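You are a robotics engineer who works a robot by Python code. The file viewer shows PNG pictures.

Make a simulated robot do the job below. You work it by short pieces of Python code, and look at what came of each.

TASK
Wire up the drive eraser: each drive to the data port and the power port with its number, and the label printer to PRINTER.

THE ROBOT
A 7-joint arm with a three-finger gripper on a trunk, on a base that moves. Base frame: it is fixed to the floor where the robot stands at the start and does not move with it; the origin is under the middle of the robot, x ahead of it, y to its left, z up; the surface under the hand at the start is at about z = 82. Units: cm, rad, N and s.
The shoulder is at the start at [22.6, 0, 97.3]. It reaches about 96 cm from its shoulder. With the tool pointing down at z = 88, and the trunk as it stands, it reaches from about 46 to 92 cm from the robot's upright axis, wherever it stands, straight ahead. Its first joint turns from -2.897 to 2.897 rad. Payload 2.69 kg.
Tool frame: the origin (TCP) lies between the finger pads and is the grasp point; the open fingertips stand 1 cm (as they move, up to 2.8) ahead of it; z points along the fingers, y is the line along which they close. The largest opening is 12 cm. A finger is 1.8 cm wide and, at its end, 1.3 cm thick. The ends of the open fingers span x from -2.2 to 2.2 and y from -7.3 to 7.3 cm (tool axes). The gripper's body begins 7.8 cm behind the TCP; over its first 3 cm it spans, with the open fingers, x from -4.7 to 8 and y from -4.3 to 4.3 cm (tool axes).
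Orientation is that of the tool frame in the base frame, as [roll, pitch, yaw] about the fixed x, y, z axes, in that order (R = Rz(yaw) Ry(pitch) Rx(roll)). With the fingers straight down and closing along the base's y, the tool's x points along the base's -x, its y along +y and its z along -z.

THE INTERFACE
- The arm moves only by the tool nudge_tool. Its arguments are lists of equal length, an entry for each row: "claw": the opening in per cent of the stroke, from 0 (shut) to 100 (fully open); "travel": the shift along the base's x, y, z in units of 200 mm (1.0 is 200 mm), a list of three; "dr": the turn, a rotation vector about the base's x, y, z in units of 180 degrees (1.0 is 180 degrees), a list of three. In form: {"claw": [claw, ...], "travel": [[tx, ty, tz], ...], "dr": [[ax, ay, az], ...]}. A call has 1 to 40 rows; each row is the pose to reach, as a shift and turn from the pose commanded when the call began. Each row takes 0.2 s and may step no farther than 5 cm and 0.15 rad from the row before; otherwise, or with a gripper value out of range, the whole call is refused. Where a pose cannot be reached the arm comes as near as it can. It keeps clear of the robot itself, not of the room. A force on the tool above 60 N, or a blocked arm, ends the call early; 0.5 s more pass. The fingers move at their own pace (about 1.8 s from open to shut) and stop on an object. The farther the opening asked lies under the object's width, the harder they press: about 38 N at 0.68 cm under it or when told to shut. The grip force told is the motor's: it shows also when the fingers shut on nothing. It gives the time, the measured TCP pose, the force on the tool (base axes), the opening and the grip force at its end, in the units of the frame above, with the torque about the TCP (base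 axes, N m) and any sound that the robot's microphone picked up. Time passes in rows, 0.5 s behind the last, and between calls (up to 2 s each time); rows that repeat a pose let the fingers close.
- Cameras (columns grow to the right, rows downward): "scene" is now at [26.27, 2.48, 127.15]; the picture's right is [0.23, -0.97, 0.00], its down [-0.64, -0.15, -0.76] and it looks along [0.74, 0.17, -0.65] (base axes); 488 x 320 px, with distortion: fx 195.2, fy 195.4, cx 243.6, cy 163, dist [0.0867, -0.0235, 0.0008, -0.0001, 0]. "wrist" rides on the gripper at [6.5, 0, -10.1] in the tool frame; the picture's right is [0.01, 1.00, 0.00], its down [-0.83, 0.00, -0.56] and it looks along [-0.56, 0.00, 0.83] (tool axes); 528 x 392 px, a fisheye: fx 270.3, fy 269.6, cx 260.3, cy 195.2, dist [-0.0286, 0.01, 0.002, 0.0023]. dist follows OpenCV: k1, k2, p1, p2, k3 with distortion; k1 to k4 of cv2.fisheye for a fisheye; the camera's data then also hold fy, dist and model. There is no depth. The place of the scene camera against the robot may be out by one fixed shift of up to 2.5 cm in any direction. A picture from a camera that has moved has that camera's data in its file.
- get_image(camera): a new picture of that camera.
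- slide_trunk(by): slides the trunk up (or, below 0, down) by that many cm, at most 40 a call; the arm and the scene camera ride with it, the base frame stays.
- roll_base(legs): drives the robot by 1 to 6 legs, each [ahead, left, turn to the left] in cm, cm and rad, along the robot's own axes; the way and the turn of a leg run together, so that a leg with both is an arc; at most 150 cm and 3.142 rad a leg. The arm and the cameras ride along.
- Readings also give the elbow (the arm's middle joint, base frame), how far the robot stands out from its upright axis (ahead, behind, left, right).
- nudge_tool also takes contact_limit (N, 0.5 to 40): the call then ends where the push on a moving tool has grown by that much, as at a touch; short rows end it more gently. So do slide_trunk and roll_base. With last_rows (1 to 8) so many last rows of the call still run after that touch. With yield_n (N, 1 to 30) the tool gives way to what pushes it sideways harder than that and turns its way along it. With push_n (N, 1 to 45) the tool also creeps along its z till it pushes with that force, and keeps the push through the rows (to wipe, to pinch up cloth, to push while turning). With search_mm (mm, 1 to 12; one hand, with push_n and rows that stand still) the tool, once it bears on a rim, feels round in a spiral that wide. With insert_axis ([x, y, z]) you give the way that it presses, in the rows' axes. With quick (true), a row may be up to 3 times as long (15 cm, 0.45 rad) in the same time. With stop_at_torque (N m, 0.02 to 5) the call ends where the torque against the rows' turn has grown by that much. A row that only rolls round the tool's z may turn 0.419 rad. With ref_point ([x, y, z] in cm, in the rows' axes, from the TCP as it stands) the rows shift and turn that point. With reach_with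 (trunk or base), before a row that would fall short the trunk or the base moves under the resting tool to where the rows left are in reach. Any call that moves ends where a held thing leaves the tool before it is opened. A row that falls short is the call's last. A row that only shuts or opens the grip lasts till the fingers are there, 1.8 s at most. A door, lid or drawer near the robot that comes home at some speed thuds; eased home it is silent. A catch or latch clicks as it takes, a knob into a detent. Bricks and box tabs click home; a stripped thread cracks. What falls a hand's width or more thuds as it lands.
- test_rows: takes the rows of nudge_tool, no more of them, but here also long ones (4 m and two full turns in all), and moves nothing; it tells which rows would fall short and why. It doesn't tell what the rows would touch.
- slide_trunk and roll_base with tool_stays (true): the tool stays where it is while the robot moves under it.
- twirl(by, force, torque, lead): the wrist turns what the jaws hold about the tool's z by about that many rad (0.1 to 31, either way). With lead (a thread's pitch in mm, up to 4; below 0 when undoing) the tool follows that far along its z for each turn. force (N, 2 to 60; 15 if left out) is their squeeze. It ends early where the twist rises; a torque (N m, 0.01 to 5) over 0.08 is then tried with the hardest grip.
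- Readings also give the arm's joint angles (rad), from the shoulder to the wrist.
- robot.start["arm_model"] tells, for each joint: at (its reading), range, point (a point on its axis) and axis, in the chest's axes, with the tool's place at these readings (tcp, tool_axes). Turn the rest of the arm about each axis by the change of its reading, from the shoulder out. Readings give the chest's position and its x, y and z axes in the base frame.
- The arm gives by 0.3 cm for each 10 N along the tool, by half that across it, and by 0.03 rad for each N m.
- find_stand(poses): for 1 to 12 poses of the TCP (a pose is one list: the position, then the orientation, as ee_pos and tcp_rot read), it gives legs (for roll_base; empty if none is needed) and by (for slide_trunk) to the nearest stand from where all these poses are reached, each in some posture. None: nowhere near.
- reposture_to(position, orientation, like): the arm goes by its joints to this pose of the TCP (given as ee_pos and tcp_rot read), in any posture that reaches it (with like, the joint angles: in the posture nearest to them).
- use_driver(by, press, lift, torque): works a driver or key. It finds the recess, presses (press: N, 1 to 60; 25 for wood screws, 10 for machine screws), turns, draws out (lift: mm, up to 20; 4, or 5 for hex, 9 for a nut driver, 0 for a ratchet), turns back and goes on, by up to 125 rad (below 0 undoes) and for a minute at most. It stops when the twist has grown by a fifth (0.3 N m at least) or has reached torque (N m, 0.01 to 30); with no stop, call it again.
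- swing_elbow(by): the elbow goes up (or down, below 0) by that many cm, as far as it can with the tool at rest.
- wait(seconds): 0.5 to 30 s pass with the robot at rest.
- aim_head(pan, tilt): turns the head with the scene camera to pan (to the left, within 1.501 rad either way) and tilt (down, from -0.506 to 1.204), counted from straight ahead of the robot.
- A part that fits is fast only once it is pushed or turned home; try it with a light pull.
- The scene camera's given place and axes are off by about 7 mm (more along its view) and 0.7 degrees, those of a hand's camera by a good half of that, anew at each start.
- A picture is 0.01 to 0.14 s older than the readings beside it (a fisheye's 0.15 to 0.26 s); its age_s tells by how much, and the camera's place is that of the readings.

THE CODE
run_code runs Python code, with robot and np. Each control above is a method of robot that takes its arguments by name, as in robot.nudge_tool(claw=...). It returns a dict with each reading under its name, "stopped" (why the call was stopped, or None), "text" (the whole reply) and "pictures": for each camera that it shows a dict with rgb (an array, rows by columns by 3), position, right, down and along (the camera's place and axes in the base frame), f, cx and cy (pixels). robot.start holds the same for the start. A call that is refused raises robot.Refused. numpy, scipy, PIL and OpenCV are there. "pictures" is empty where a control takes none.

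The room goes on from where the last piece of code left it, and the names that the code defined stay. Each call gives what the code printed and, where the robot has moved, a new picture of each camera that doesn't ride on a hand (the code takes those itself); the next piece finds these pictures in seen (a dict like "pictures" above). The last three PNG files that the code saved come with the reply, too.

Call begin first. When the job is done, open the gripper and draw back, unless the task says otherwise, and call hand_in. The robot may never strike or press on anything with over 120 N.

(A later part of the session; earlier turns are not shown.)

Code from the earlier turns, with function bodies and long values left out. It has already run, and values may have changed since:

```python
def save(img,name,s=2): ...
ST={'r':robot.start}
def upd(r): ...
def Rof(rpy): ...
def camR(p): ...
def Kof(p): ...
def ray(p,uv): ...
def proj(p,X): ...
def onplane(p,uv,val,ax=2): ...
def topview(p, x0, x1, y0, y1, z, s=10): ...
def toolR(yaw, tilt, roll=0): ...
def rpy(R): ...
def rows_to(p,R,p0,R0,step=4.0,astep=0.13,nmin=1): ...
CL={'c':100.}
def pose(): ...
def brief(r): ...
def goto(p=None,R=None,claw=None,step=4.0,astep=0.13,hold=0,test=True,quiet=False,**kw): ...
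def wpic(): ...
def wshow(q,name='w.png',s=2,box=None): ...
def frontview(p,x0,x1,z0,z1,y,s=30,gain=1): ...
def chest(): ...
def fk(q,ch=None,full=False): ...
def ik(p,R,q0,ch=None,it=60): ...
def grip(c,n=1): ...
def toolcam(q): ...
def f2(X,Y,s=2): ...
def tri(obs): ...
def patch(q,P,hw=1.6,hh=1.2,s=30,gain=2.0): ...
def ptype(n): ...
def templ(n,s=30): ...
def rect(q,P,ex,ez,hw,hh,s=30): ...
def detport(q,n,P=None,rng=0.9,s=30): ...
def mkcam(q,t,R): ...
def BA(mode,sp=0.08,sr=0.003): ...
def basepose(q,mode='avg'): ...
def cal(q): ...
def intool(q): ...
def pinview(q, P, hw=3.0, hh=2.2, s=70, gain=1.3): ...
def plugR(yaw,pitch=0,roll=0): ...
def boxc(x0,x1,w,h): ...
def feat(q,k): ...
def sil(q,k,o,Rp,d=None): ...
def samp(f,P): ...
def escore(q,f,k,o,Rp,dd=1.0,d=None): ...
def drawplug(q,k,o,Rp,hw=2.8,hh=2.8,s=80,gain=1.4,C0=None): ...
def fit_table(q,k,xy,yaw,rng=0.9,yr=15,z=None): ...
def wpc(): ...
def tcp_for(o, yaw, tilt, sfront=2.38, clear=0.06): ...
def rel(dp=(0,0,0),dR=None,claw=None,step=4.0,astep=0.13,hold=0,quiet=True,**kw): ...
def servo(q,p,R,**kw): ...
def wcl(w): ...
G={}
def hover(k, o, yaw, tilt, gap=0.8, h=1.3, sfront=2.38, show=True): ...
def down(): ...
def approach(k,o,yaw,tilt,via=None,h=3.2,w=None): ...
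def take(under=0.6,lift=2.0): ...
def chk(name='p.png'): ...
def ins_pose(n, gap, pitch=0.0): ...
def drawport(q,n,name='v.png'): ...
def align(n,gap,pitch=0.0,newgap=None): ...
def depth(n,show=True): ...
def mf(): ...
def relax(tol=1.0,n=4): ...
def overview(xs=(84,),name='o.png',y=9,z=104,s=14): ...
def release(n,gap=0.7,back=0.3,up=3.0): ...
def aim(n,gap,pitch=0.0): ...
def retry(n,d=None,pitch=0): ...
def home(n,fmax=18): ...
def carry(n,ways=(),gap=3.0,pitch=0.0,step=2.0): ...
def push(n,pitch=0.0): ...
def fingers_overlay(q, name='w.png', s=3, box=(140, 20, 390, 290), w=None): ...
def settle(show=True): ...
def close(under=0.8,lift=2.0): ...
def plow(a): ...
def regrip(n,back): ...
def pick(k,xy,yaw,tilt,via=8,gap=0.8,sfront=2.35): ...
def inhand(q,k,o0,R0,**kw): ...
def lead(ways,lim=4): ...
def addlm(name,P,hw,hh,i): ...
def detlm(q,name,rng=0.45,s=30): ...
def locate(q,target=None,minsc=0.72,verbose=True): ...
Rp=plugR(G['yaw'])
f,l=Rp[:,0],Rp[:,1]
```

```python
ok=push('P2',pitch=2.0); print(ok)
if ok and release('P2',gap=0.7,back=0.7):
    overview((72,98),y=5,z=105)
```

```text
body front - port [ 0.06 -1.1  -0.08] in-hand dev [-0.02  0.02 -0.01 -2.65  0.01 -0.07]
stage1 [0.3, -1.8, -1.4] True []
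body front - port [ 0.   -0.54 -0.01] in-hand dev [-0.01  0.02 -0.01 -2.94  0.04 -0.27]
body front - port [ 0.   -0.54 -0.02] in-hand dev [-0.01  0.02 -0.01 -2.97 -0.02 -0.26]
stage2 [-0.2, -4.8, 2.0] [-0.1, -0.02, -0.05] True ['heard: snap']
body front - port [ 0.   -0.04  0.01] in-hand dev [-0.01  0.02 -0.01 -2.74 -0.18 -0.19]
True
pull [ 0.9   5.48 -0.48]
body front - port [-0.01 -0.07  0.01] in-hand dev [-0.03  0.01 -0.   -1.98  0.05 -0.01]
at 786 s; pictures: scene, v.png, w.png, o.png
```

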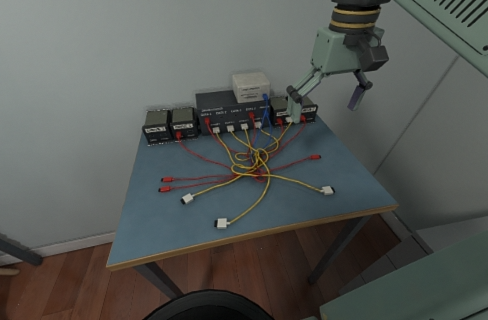

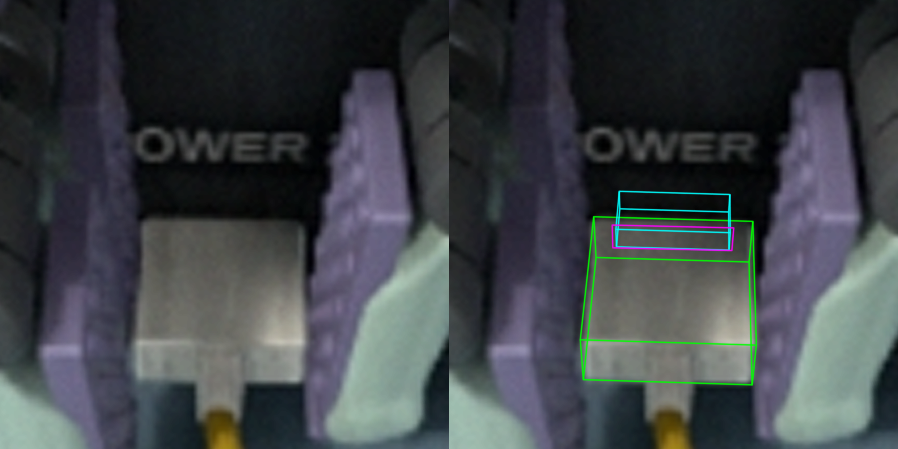

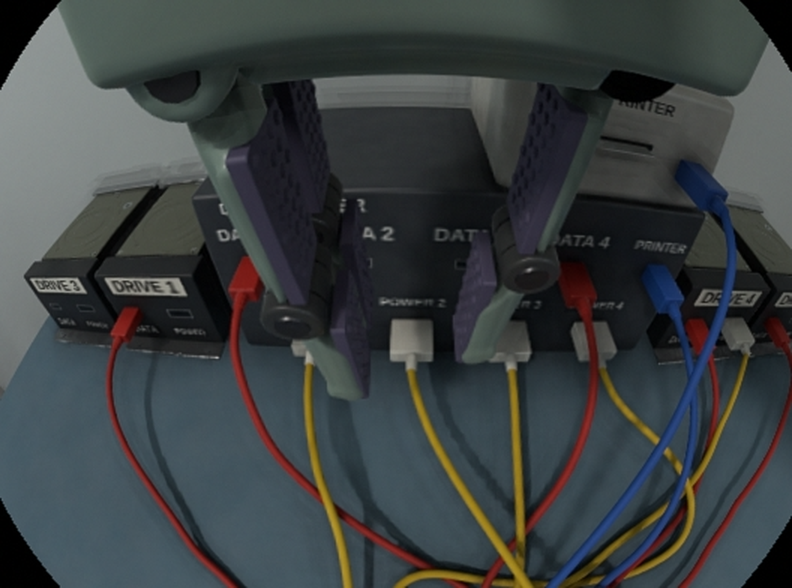

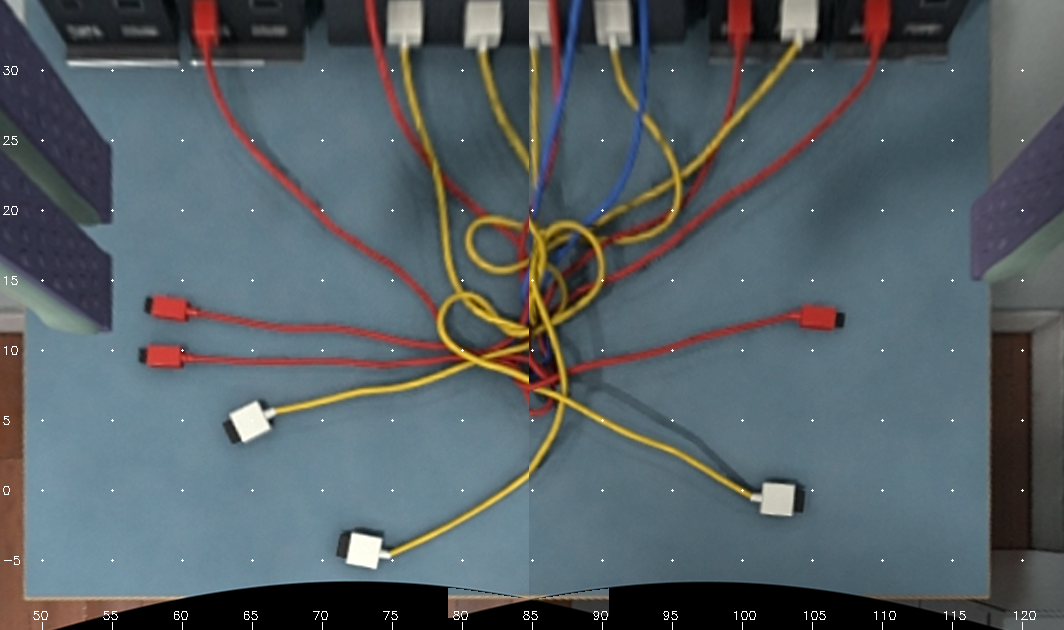

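```python
pick('r',(106.7,12.2),-3,4,via=14,gap=0.8)
```

```text
q [1.461, 1.772, -1.449, 1.625, 1.709, -1.7, 1.799] elbow [105.59, -23.14, 107.16]
fit [106.46  12.1   82.4 ] -6.0 0.61
fit [106.34  12.3   82.4 ] -5.4 0.44 corr [-0.06 -0.05  0.  ]
at 792 s; pictures: scene, p0.png, p.png, w.png
```

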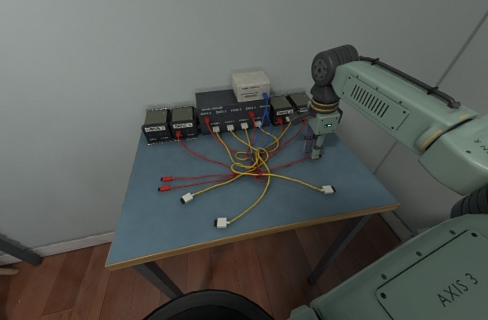

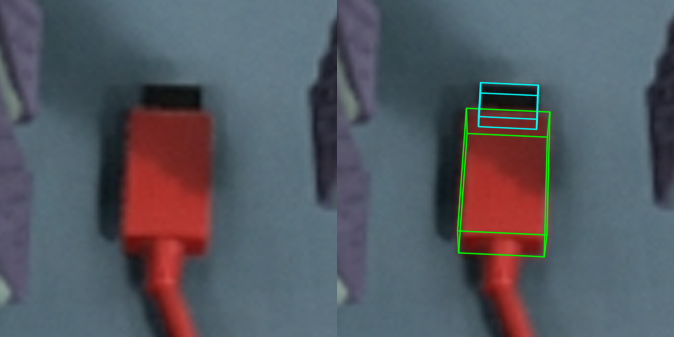

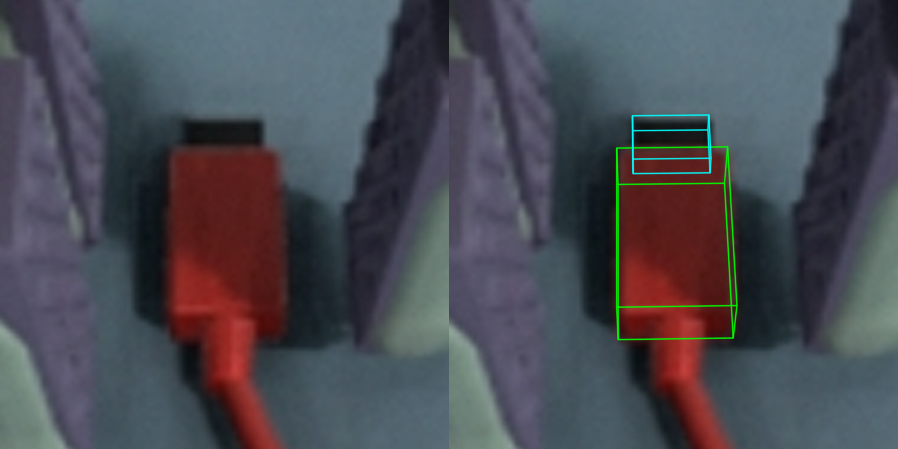

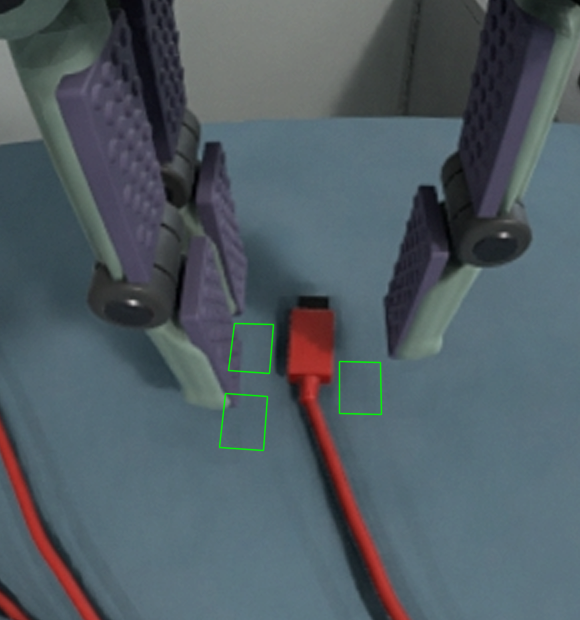

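```python
take(under=0.7,lift=3)
if lead([(99,9,96,20),(90,7,102,55),(80,13,100,90),(78.1,21,94,90),(78.1,25.5,92.2,90)]):
    carry('D2')
wshow(wpc(),s=1.5)
```

```text
touch z-target -0.07 [0.1, 0.1, 0.6] True
last corr [-0.06  0.08  0.  ] oT [-2.35 -0.02  2.77]
w 1.41 ff 38.4 F [0.3, 0.1, -0.2]
in hand [-2.35 -0.01  2.78] dev [ 0.01  0.   -0.   -0.32 -0.23 -0.02] score 0.33
way [99.0, 8.75, 96.07] F [-0.2, 0.0, 0.3] w 1.41 []
way [89.92, 7.01, 101.89] F [0.7, -0.3, -0.2] w 1.41 []
way [80.02, 12.98, 100.13] F [0.2, -0.7, -0.8] w 1.41 []
way [78.13, 20.98, 94.02] F [0.3, -1.1, 0.3] w 1.41 []
way [78.14, 25.54, 91.95] F [0.0, -0.8, -0.2] w 1.41 []
F [-0.1, -0.5, -0.9] w 1.41 q [0.866, 1.796, -1.412, 1.431, 1.738, -1.696, 0.592]
marks [('d1P', 0.81), ('D2', 0.61), ('TD2', 0.93), ('TD4', 0.94)] shift [-0.05 -0.08  0.01] res px 0.27
in-hand dev [-0.01  0.02 -0.   -1.19 -0.16  0.04] 0.26 | corr [0.05 0.02 0.13] rot [ 0.02 -0.13  0.73]
aim [-0.07  0.01 -0.01]
aim [-0.05  0.01 -0.02]
at 825 s; pictures: scene, p.png, v.png, w.png
```

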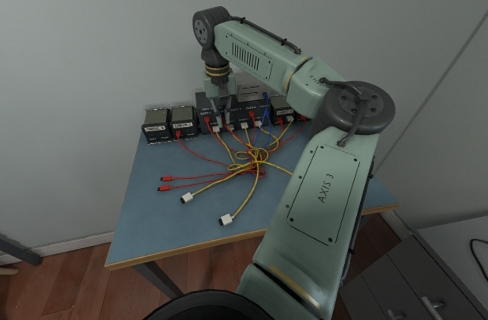

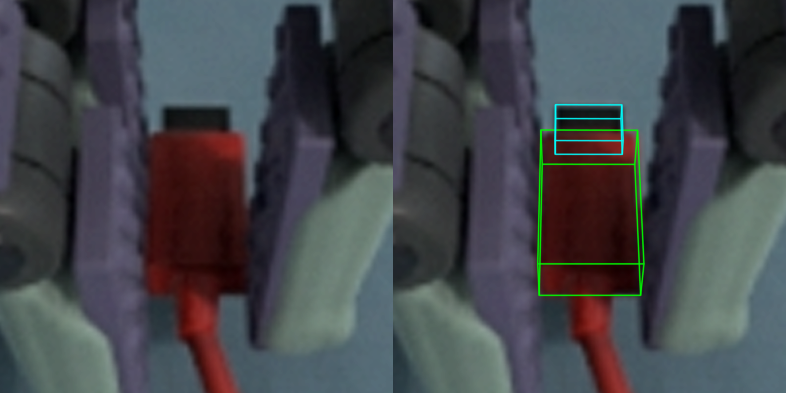

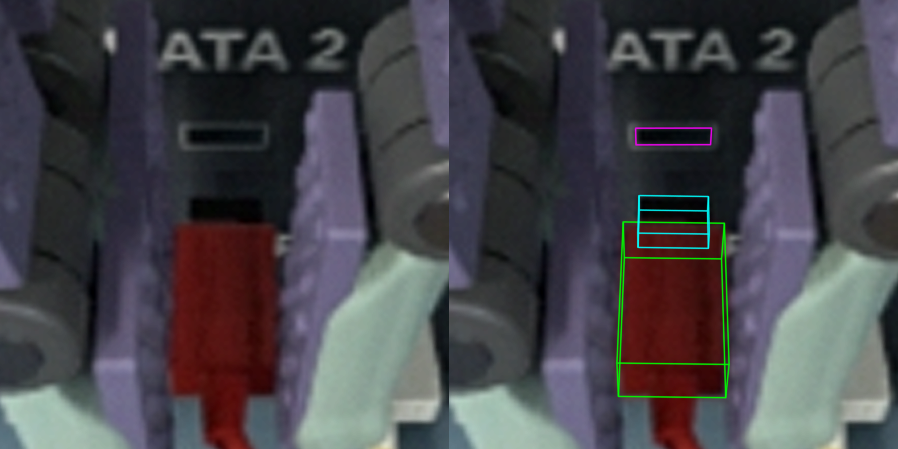

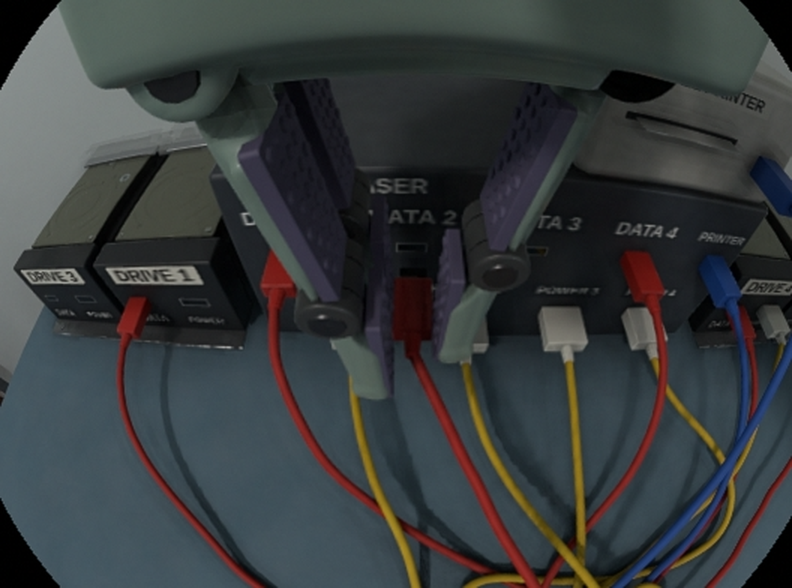

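```python
ok=push('D2'); print(ok)
if ok and release('D2',gap=0.7,back=0.7):
    overview((98,72),y=5,z=105)
```

```text
body front - port [ 0.02 -0.92  0.03] in-hand dev [-0.02  0.01 -0.01 -1.27 -0.15  0.02]
stage1 [-0.3, 0.6, 0.3] True []
body front - port [ 0.01 -0.52  0.05] in-hand dev [-0.01  0.02 -0.   -1.15 -0.14  0.04]
body front - port [ 0.02 -0.51  0.04] in-hand dev [-0.01  0.02 -0.   -1.36 -0.19  0.04]
stage2 [0.3, -3.8, 1.1] [-0.01, 0.02, -0.01] True ['heard: snap']
body front - port [ 0.02 -0.04  0.04] in-hand dev [-0.02  0.02 -0.   -1.44 -0.17  0.08]
True
pull [-1.46  3.91 -0.54]
body front - port [ 0.01 -0.04  0.02] in-hand dev [-0.02  0.02 -0.   -1.17 -0.29  0.06]
at 851 s; pictures: scene, v.png, w.png, o.png
```

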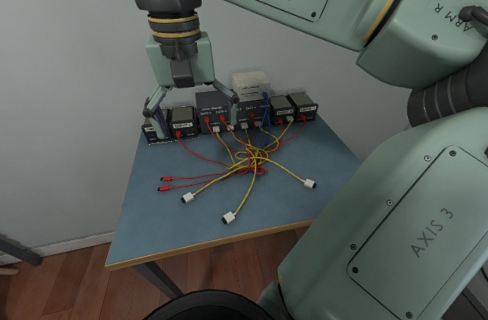

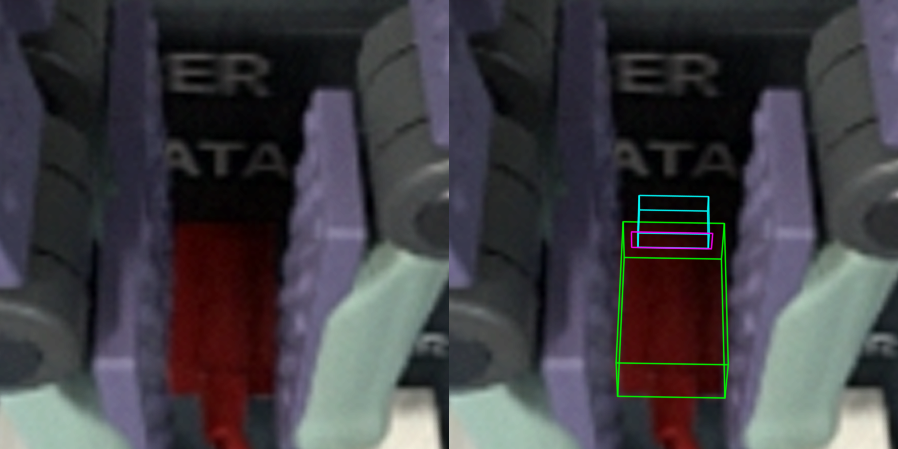

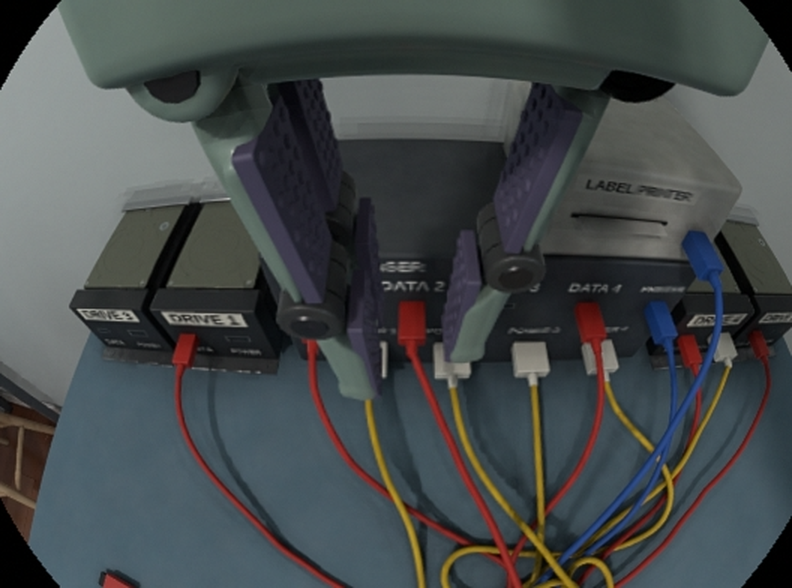

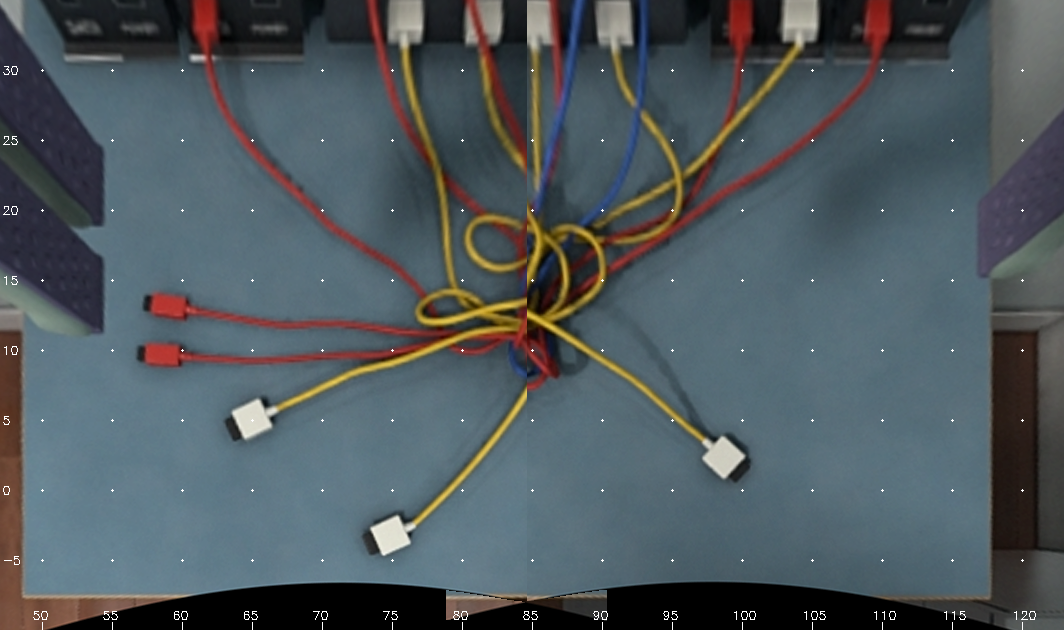

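```python
goto([92,5,103],toolR(40,4),claw=40,quiet=True)
pick('w',(99.5,1.6),-42,4,via=14,gap=0.8,sfront=2.32)
```

```text
q [1.67, 1.815, -1.386, 2.004, 1.834, -1.689, 2.66] elbow [105.79, -30.2, 108.61]
fit [99.24  1.75 82.42] -42.8 0.7
fit [99.33  1.65 82.42] -43.0 0.68 corr [-0.12  0.03 -0.06]
at 859 s; pictures: scene, p0.png, p.png, w.png
```

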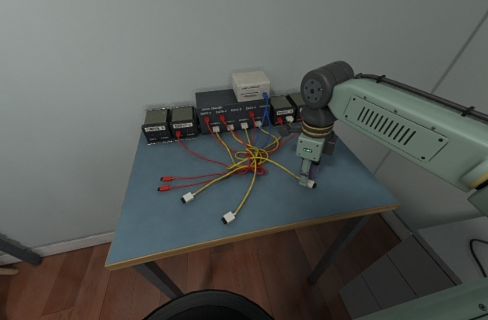

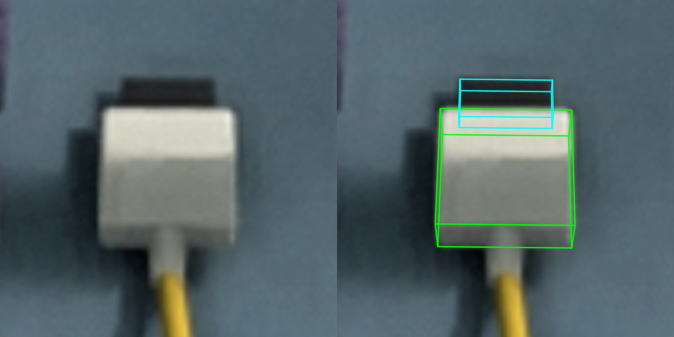

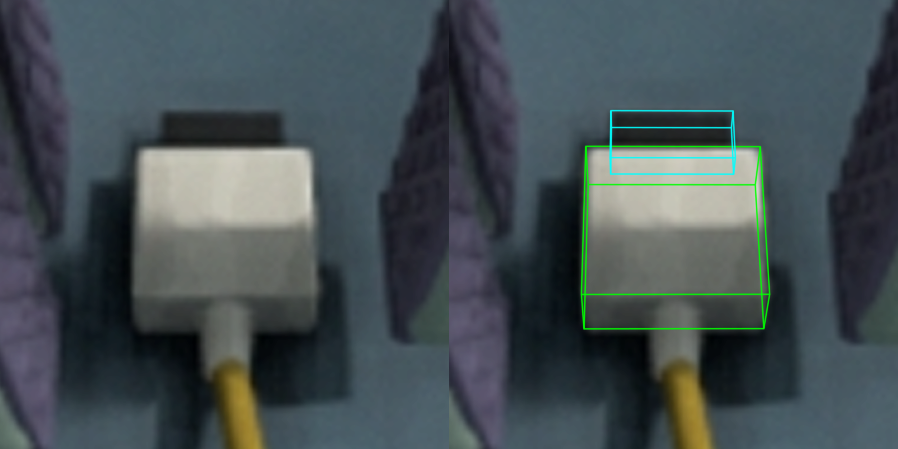

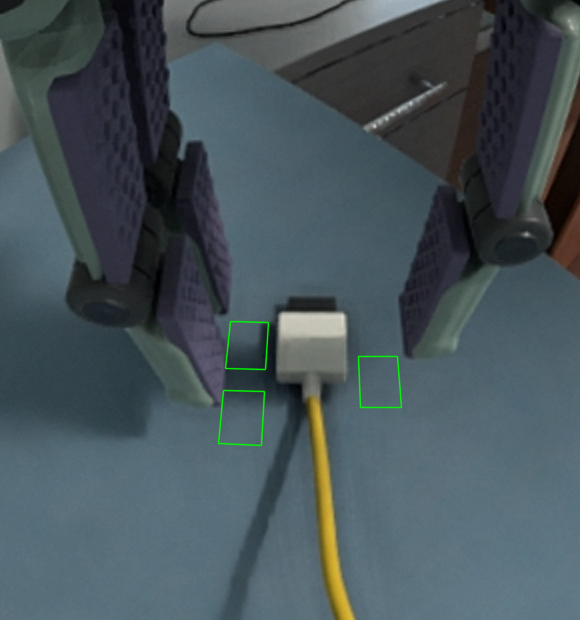

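```python
take(under=0.8,lift=3)
if lead([(102,9,90,0),(108,17,90,45),(112.3,22,89,85),(112.3,25.5,88,90)]):
    carry('d2P')
wshow(wpc(),s=1.5)
```

```text
touch z-target -0.03 [0.1, 0.2, 1.3] True
last corr [ 0.07 -0.1   0.  ] oT [-2.34 -0.02  2.73]
w 2.21 ff 36.3 F [0.8, -0.2, -0.3]
in hand [-2.25 -0.01  2.74] dev [-0.09 -0.   -0.01 -0.23 -0.41 -0.02] score 0.54
way [102.17, 9.09, 89.86] F [-0.3, 0.8, -0.2] w 2.21 []
way [107.9, 17.0, 90.08] F [-0.7, 0.5, -0.6] w 2.21 []
way [112.19, 22.04, 88.84] F [-0.7, 0.9, -0.3] w 2.21 []
way [112.19, 25.36, 88.01] F [-0.8, -0.9, -0.2] w 2.21 []
F [-1.3, -0.6, 0.0] w 2.21 q [0.911, 1.712, -1.435, 0.557, 1.557, -1.7, -0.358]
marks [('d2P', 0.62), ('L40', 0.93), ('L41', 0.96), ('L42', 0.91), ('L22', 0.93)] shift [ 0.04  0.03 -0.  ] res px 0.21
in-hand dev [-0.07  0.03 -0.01 -1.97 -0.44 -0.06] 0.39 | corr [ 0.12 -0.07 -0.01] rot [ 0.09 -0.13  0.82]
aim [-0.12 -0.02 -0.14]
aim [ 0.01 -0.04  0.05]
aim [ 0.01 -0.02  0.03]
at 883 s; pictures: scene, p.png, v.png, w.png
```

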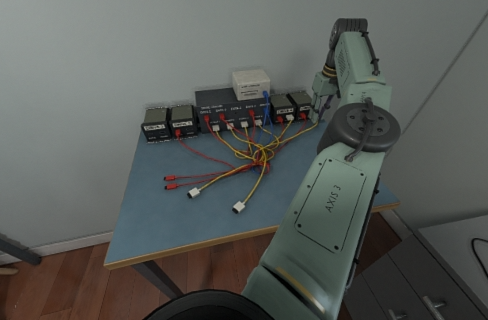

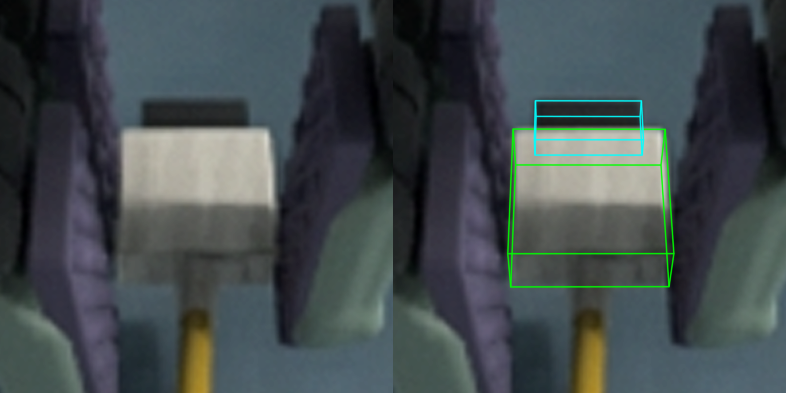

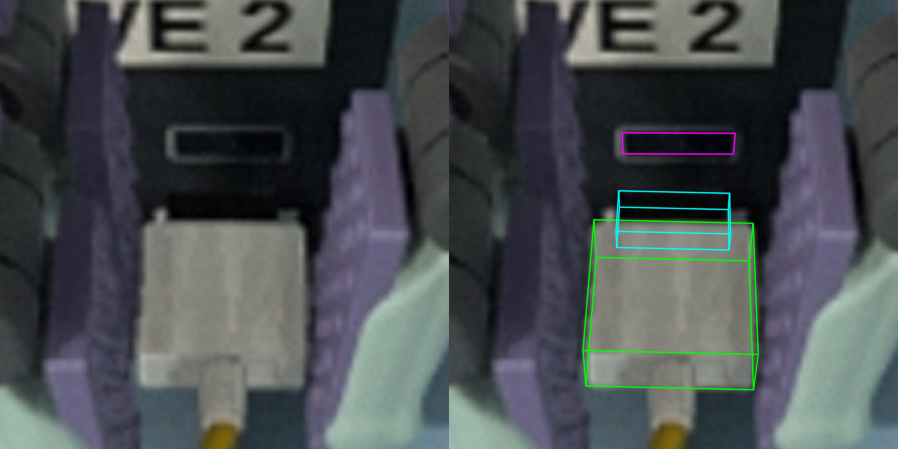

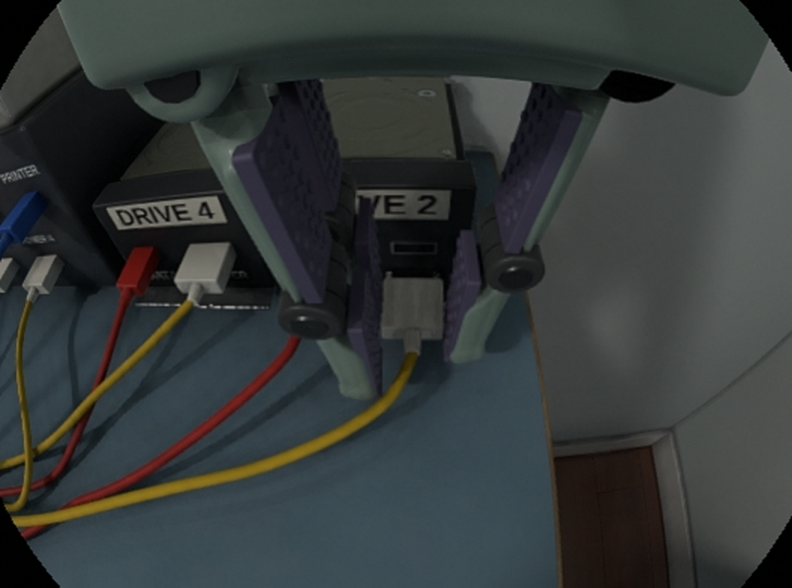

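```python
ok=push('d2P'); print(ok)
if ok and release('d2P',gap=0.6,back=0.4):
    overview((96,72),y=6,z=105)
```

```text
body front - port [ 0.03 -1.11  0.02] in-hand dev [-0.08  0.02 -0.02 -1.44 -0.32 -0.3 ]
stage1 [0.0, -1.0, 2.1] True []
body front - port [ 0.   -0.53  0.07] in-hand dev [-0.08  0.03 -0.01 -1.98 -0.57 -0.21]
body front - port [ 0.01 -0.53  0.07] in-hand dev [-0.08  0.03 -0.02 -2.13 -0.69 -0.17]
stage2 [0.9, -6.7, 1.8] [-0.11, -0.02, -0.09] False []
body front - port [-0.   -0.51  0.06] in-hand dev [-0.07  0.03 -0.01 -2.25 -0.45 -0.03]
False
at 891 s; pictures: scene, v.png
```

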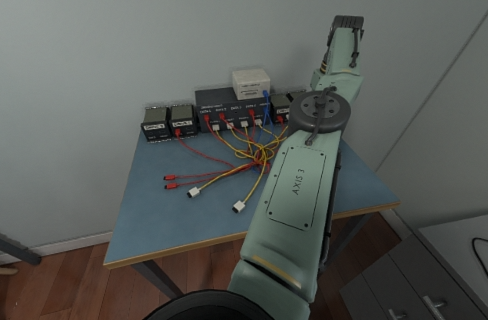

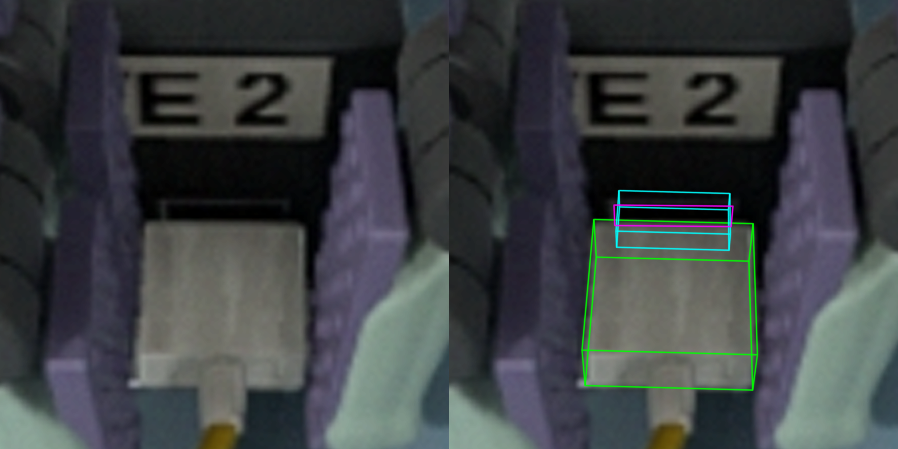

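```python
print(ST['r']['text'])
print(robot.test_rows(claw=[CL['c']]*2,travel=[[0,0.025,0],[0,0.05,0]],dr=[[0,0,0]]*2)['text'])
```

```text
t: 891.4
ee_pos: [112.44, 29.06, 87.58]
tcp_rot: [3.141, 0.07, -1.555]
force: [0.9, -6.7, 1.8]
moment: [-0.11, -0.02, -0.09]
gripper_width: 2.21
finger_force: 35.8
joint angles: [0.737, 1.747, -1.583, 0.229, 1.66, -1.681, -0.52]
elbow: [92.38, -1.9, 104.86]
out of reach, approached as far as the arm can: row 10 (row 10: the arm is stretched; short by 0.4 cm and 0.0 rad)
joints allow a turn about the tool's z of: [3.491, -2.443]
trunk travel left (down, up): [-56.6, 4.7]
robot x, y, heading: [70.68, -53.0, 1.565]
stands out: [86.2, 30.6, 30.6, 46.4]
chest position: [70.79, -40.38, 98.45]
chest axes: [[0.0034, 1.0, 0.0005], [-1.0, 0.0034, -0.0001], [-0.0001, -0.0005, 1.0]]
head pan, tilt: [-0.201, 0.799]
would fall short: row 1, 2 (row 1: the arm is stretched; short by 0.5 cm and 0.0 rad; no clear posture reaches the last pose from here; it does with the base 10.0 cm ahead and 0.0 to the left; it does with the tool turned by [0.192, -0.175, -0.017] rad about the base axes; with reach_with the robot looks for a place from which the rows are in reach)
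at 891 s; pictures: scene
```

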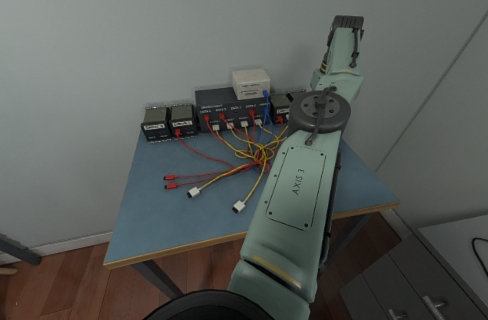

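```python
r=rel([0,-3.2,0],step=0.2,contact_limit=15,quiet=False)
r=upd(robot.roll_base(legs=[[7,0,0]],tool_stays=True)); brief(r); print(r['robot x, y, heading'],r['joint angles'])
carry('d2P')
```

```text
t 895.0 p [112.3   26.03  87.49] rpy [-3.14, 0.079, -1.551] F [0.3, 0.4, -0.1] M [0.02, -0.01, 0.01] w 2.21 ff 35.6 stop: None
   >> ["joints allow a turn about the tool's z of: [3.316, -2.618]"]
t 897.1 p [112.19  26.05  87.53] rpy [3.141, 0.079, -1.551] F [1.1, -0.1, -0.3] M [0.01, 0.0, -0.03] w 2.21 ff 35.6 stop: None
[71.08, -45.85, 1.567] [1.288, 1.705, -1.422, 1.14, 1.646, -1.684, -0.152]
F [-0.3, -0.6, -0.6] w 2.21 q [1.232, 1.705, -1.428, 1.059, 1.628, -1.688, -0.187]
marks [('d2P', 0.64), ('L40', 0.93), ('L41', 0.95), ('L42', 0.93), ('L22', 0.82)] shift [-0.05  0.08  0.01] res px 0.45
in-hand dev [-0.08  0.02 -0.01 -1.77 -0.18 -0.12] 0.41 | corr [-0.15  0.06  0.11] rot [-0.23  0.28 -0.34]
aim [ 0.04  0.06 -0.01]
at 900 s; pictures: scene, v.png
```

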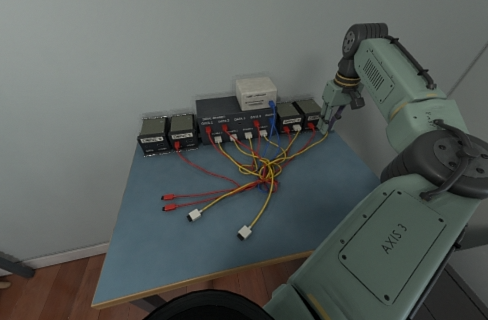

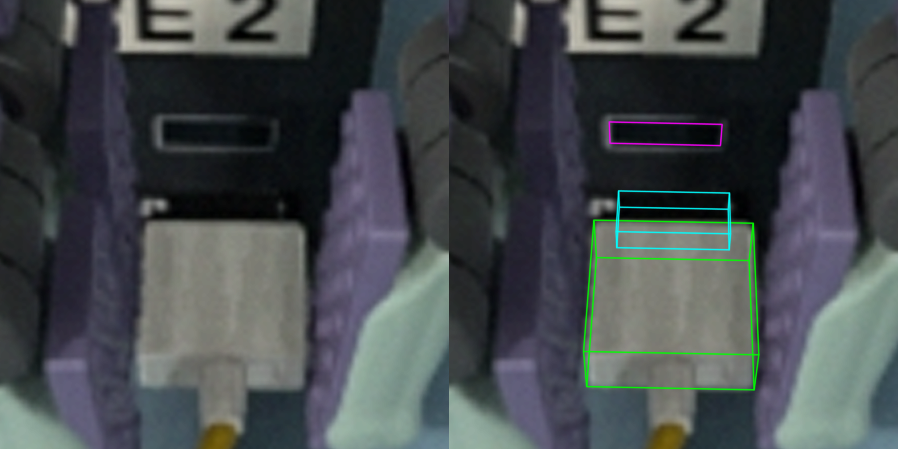

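```python
ok=push('d2P'); print(ok)
if ok and release('d2P',gap=0.6,back=0.4):
    goto([108,22,104],quiet=True)
    r=upd(robot.roll_base(legs=[[-7,0,0]])); print(r['robot x, y, heading'])
    overview((96,72),y=6,z=105)
```

```text
body front - port [-0.09 -1.17  0.  ] in-hand dev [-0.08  0.02 -0.01 -1.66 -0.17 -0.2 ]
stage1 [0.6, -0.2, -0.9] True []
body front - port [ 0.03 -0.56  0.09] in-hand dev [-0.07  0.03 -0.01 -2.13 -0.4  -0.07]
body front - port [ 0.03 -0.56  0.09] in-hand dev [-0.07  0.03 -0.01 -2.11 -0.42 -0.04]
stage2 [-3.0, -14.5, 0.3] [-0.34, 0.09, 0.07] False ['heard: snap']
body front - port [ 0.04 -0.05  0.09] in-hand dev [-0.08  0.03 -0.02 -2.   -0.56 -0.23]
True
pull [ 1.33  2.87 -0.08]
body front - port [ 0.03 -0.05  0.08] in-hand dev [-0.08  0.03 -0.02 -1.98 -0.54 -0.35]
[71.03, -53.21, 1.564]
at 929 s; pictures: scene, v.png, w.png, o.png
```

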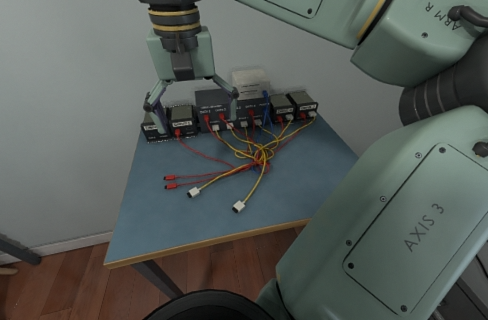

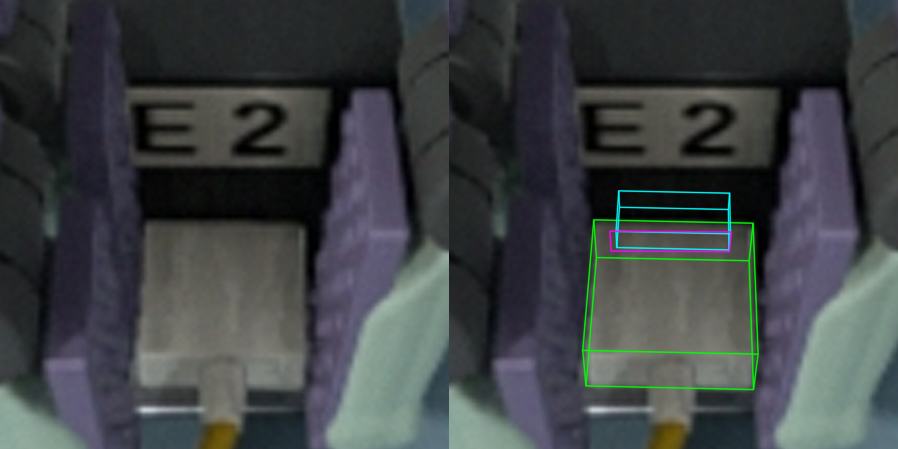

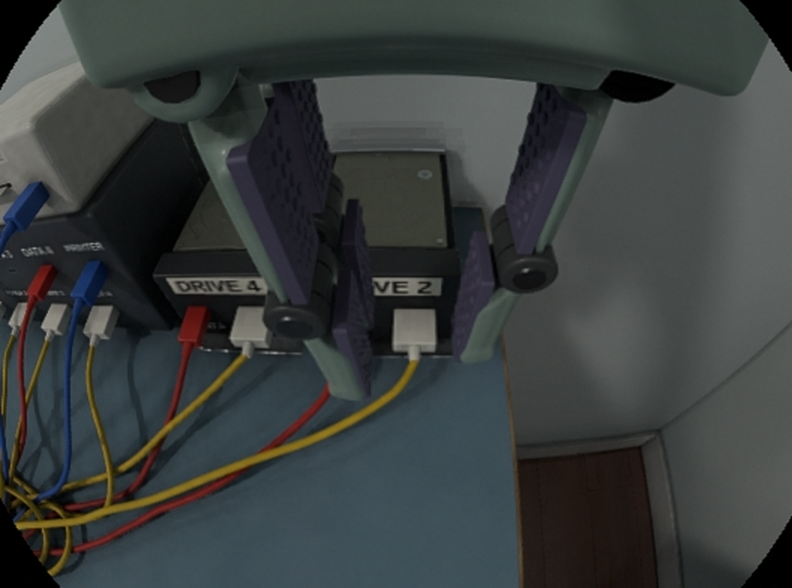

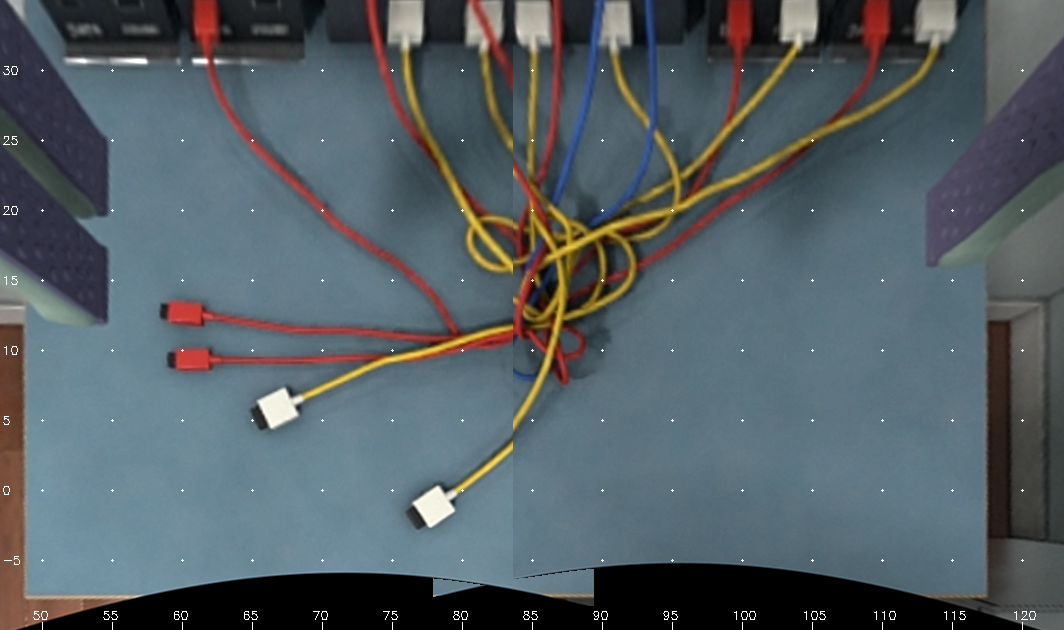

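```python
pick('r',(59.0,12.7),175,5,via=14,gap=0.7)
```

```text
q [0.841, 1.707, -1.318, 1.986, 1.831, -1.66, -0.302] elbow [95.25, -4.55, 104.39]
fit [59.22 12.81 82.4 ] 173.6 0.62
fit [59.1  12.77 82.4 ] 174.3 0.53 corr [-0.08 -0.03 -0.22]
at 935 s; pictures: scene, p0.png, p.png, w.png
```

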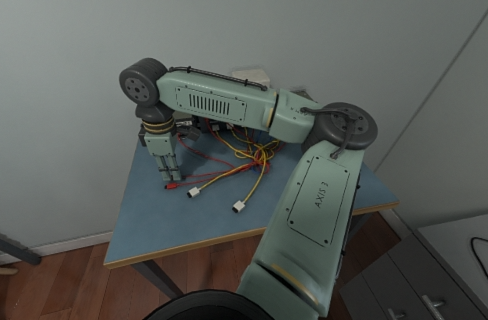

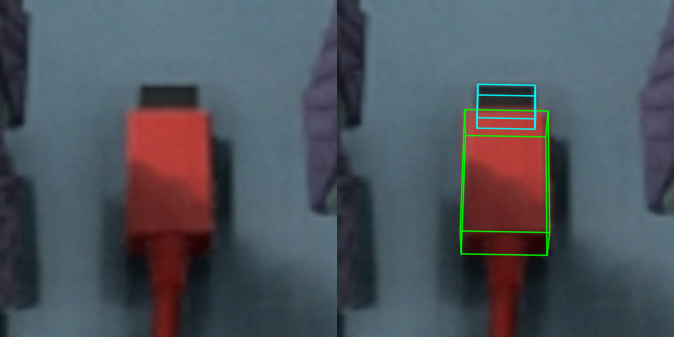

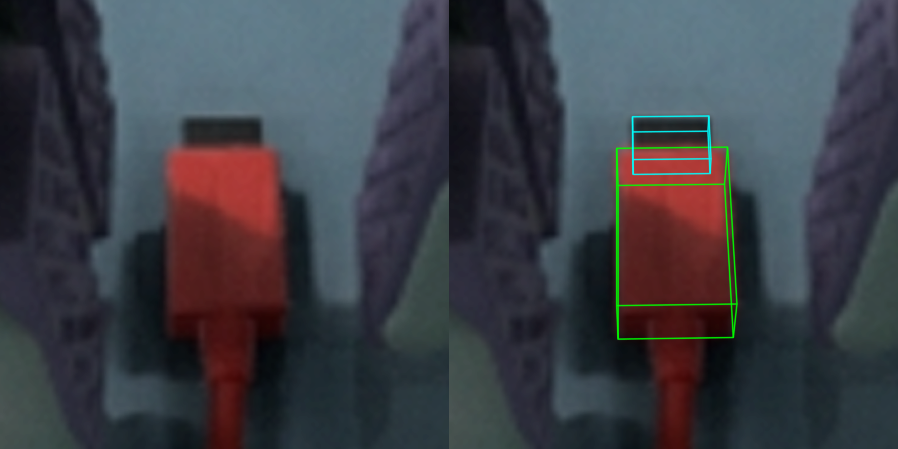

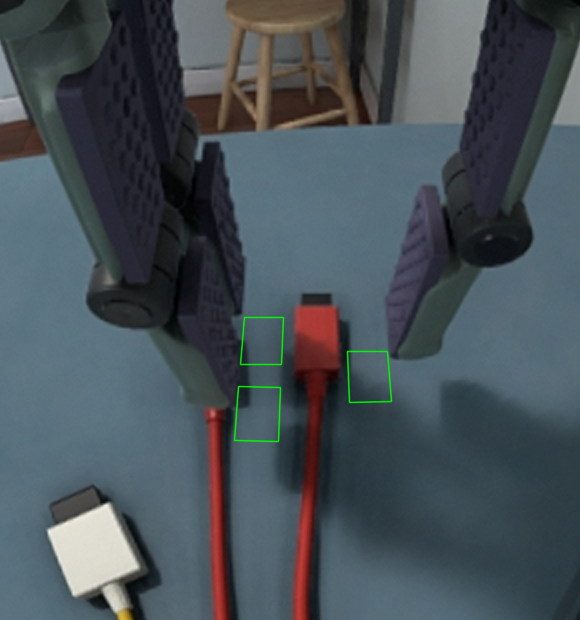

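```python
take(under=0.7,lift=3)
if lead([(67,14,96,160),(76,16,101,120),(83.3,21,97,90),(83.3,25.5,92.5,90)]):
    carry('D3')
wshow(wpc(),s=1.5)
```

```text
touch z-target -0.03 [0.4, -0.1, -0.2] True
last corr [ 0.1  -0.04  0.  ] oT [-2.35  0.02  2.84]
w 1.37 ff 25.7 F [0.3, 0.2, 0.0]
in hand [-2.27  0.02  2.86] dev [-0.08  0.03 -0.   -0.15 -0.73  0.04] score 0.36
way [66.95, 13.91, 95.86] F [-0.4, 0.0, -0.2] w 1.37 []
way [76.14, 15.99, 101.09] F [0.3, -0.3, 0.0] w 1.37 []
way [83.25, 21.06, 97.04] F [0.3, 0.3, -0.5] w 1.37 []
way [83.28, 25.52, 92.41] F [0.2, -0.3, -0.2] w 1.37 []
F [-0.8, -0.6, -0.2] w 1.37 q [0.939, 1.829, -1.442, 1.398, 1.761, -1.66, 0.485]
marks [('D3', 0.65), ('TD1', 0.98), ('TD3', 0.93), ('TPR', 0.93)] shift [-0.04 -0.03 -0.06] res px 0.33
in-hand dev [-0.09  0.02 -0.01 -0.86 -0.28 -0.02] 0.27 | corr [ 0.09 -0.01 -0.08] rot [-0.2   0.28  0.65]
aim [-0.04 -0.08 -0.08]
aim [ 0.05 -0.12  0.04]
at 962 s; pictures: scene, p.png, v.png, w.png
```

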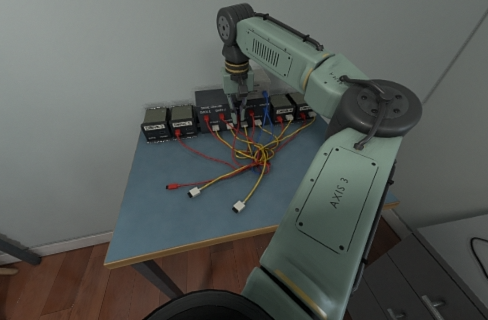

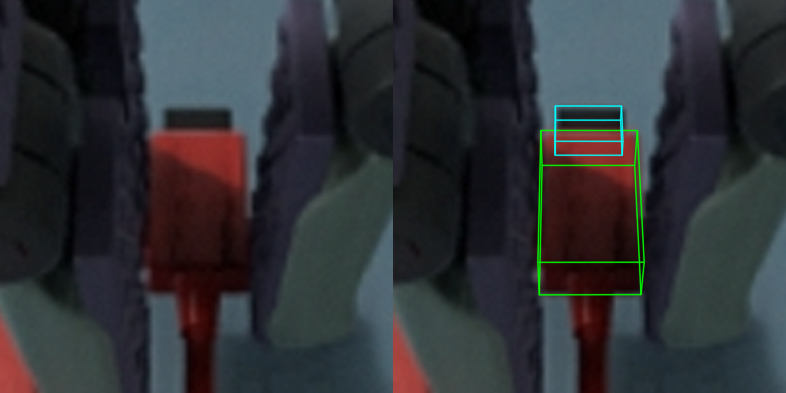

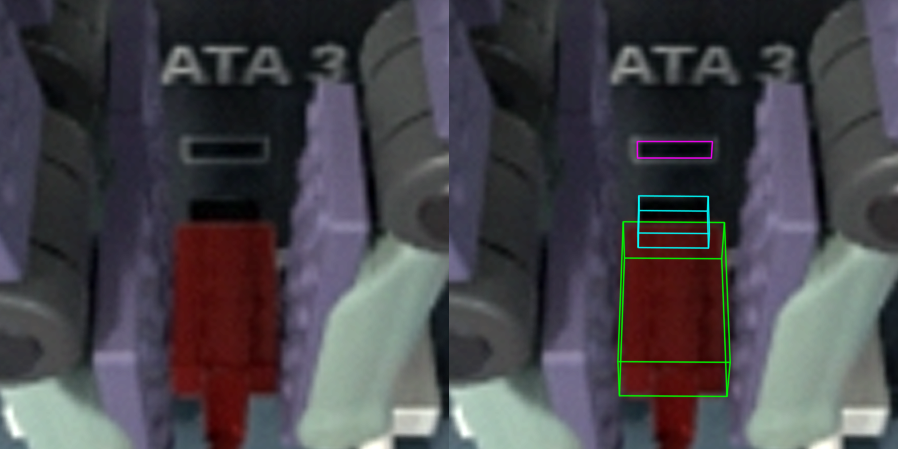

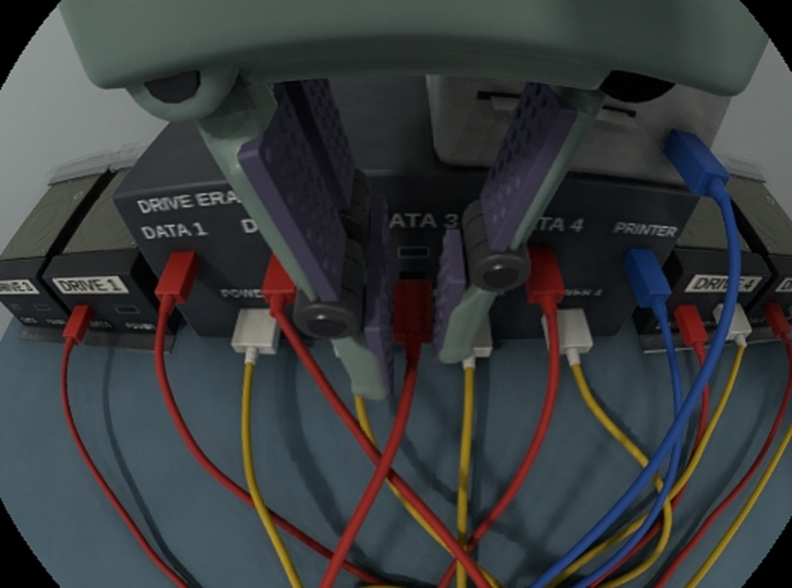

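```python
ok=push('D3'); print(ok)
if ok and release('D3',gap=0.7,back=0.8):
    overview((92,70),y=6,z=105)
```

```text
body front - port [-0.04 -1.04  0.03] in-hand dev [-0.09  0.02 -0.01 -0.84 -0.21 -0.05]
stage1 [0.1, -2.8, -0.3] True []
body front - port [-0.04 -0.79 -0.1 ] in-hand dev [-0.09  0.02 -0.01 -0.86 -0.25 -0.03]
body front - port [-0.02 -0.8  -0.06] in-hand dev [-0.09  0.01 -0.01 -1.   -0.26 -0.05]
body front - port [ 0.06 -0.82 -0.07] in-hand dev [-0.09  0.02 -0.01 -0.92 -0.21 -0.05]
stage1 [0.7, -2.2, -0.4] [-0.09, -0.02, -0.02] True
body front - port [ 0.02 -0.61 -0.  ] in-hand dev [-0.06  0.02 -0.   -1.38 -0.04  0.02]
NOT ENTERED
False
at 970 s; pictures: scene, v.png
```

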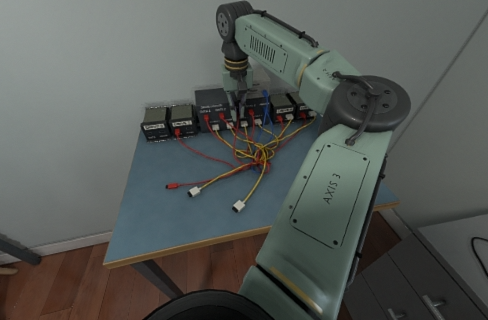

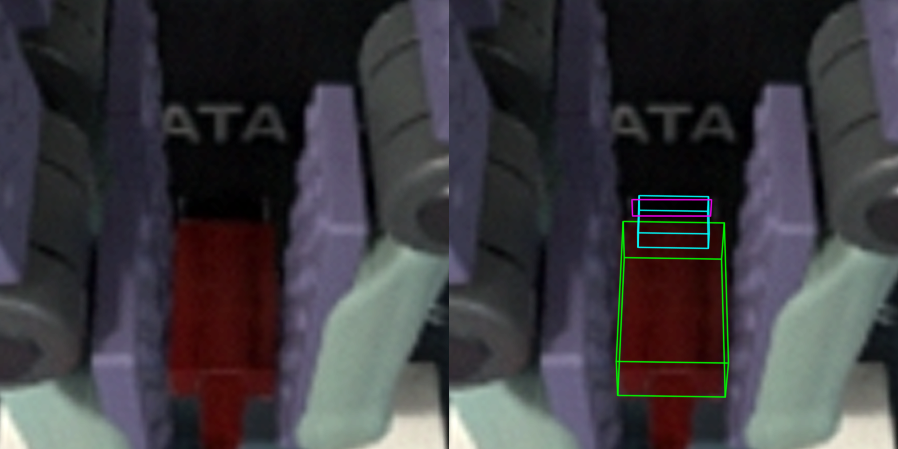

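```python
ok=home('D3'); print(ok)
if ok and release('D3',gap=0.7,back=0.8):
    overview((92,70),y=6,z=105)
```

```text
body front - port [ 0.02 -0.61 -0.  ] in-hand dev [-0.06  0.02 -0.   -1.3  -0.06  0.05]
stage2 [-0.8, -5.4, 1.6] [-0.13, -0.02, 0.04] True ['heard: snap']
body front - port [ 0.01 -0.1   0.04] in-hand dev [-0.1   0.02 -0.01 -1.28 -0.16  0.08]
True
pull [1.25 3.14 0.13]
body front - port [ 0.02 -0.1   0.02] in-hand dev [-0.09  0.02 -0.01 -1.46 -0.33  0.1 ]
at 991 s; pictures: scene, v.png, w.png, o.png
```

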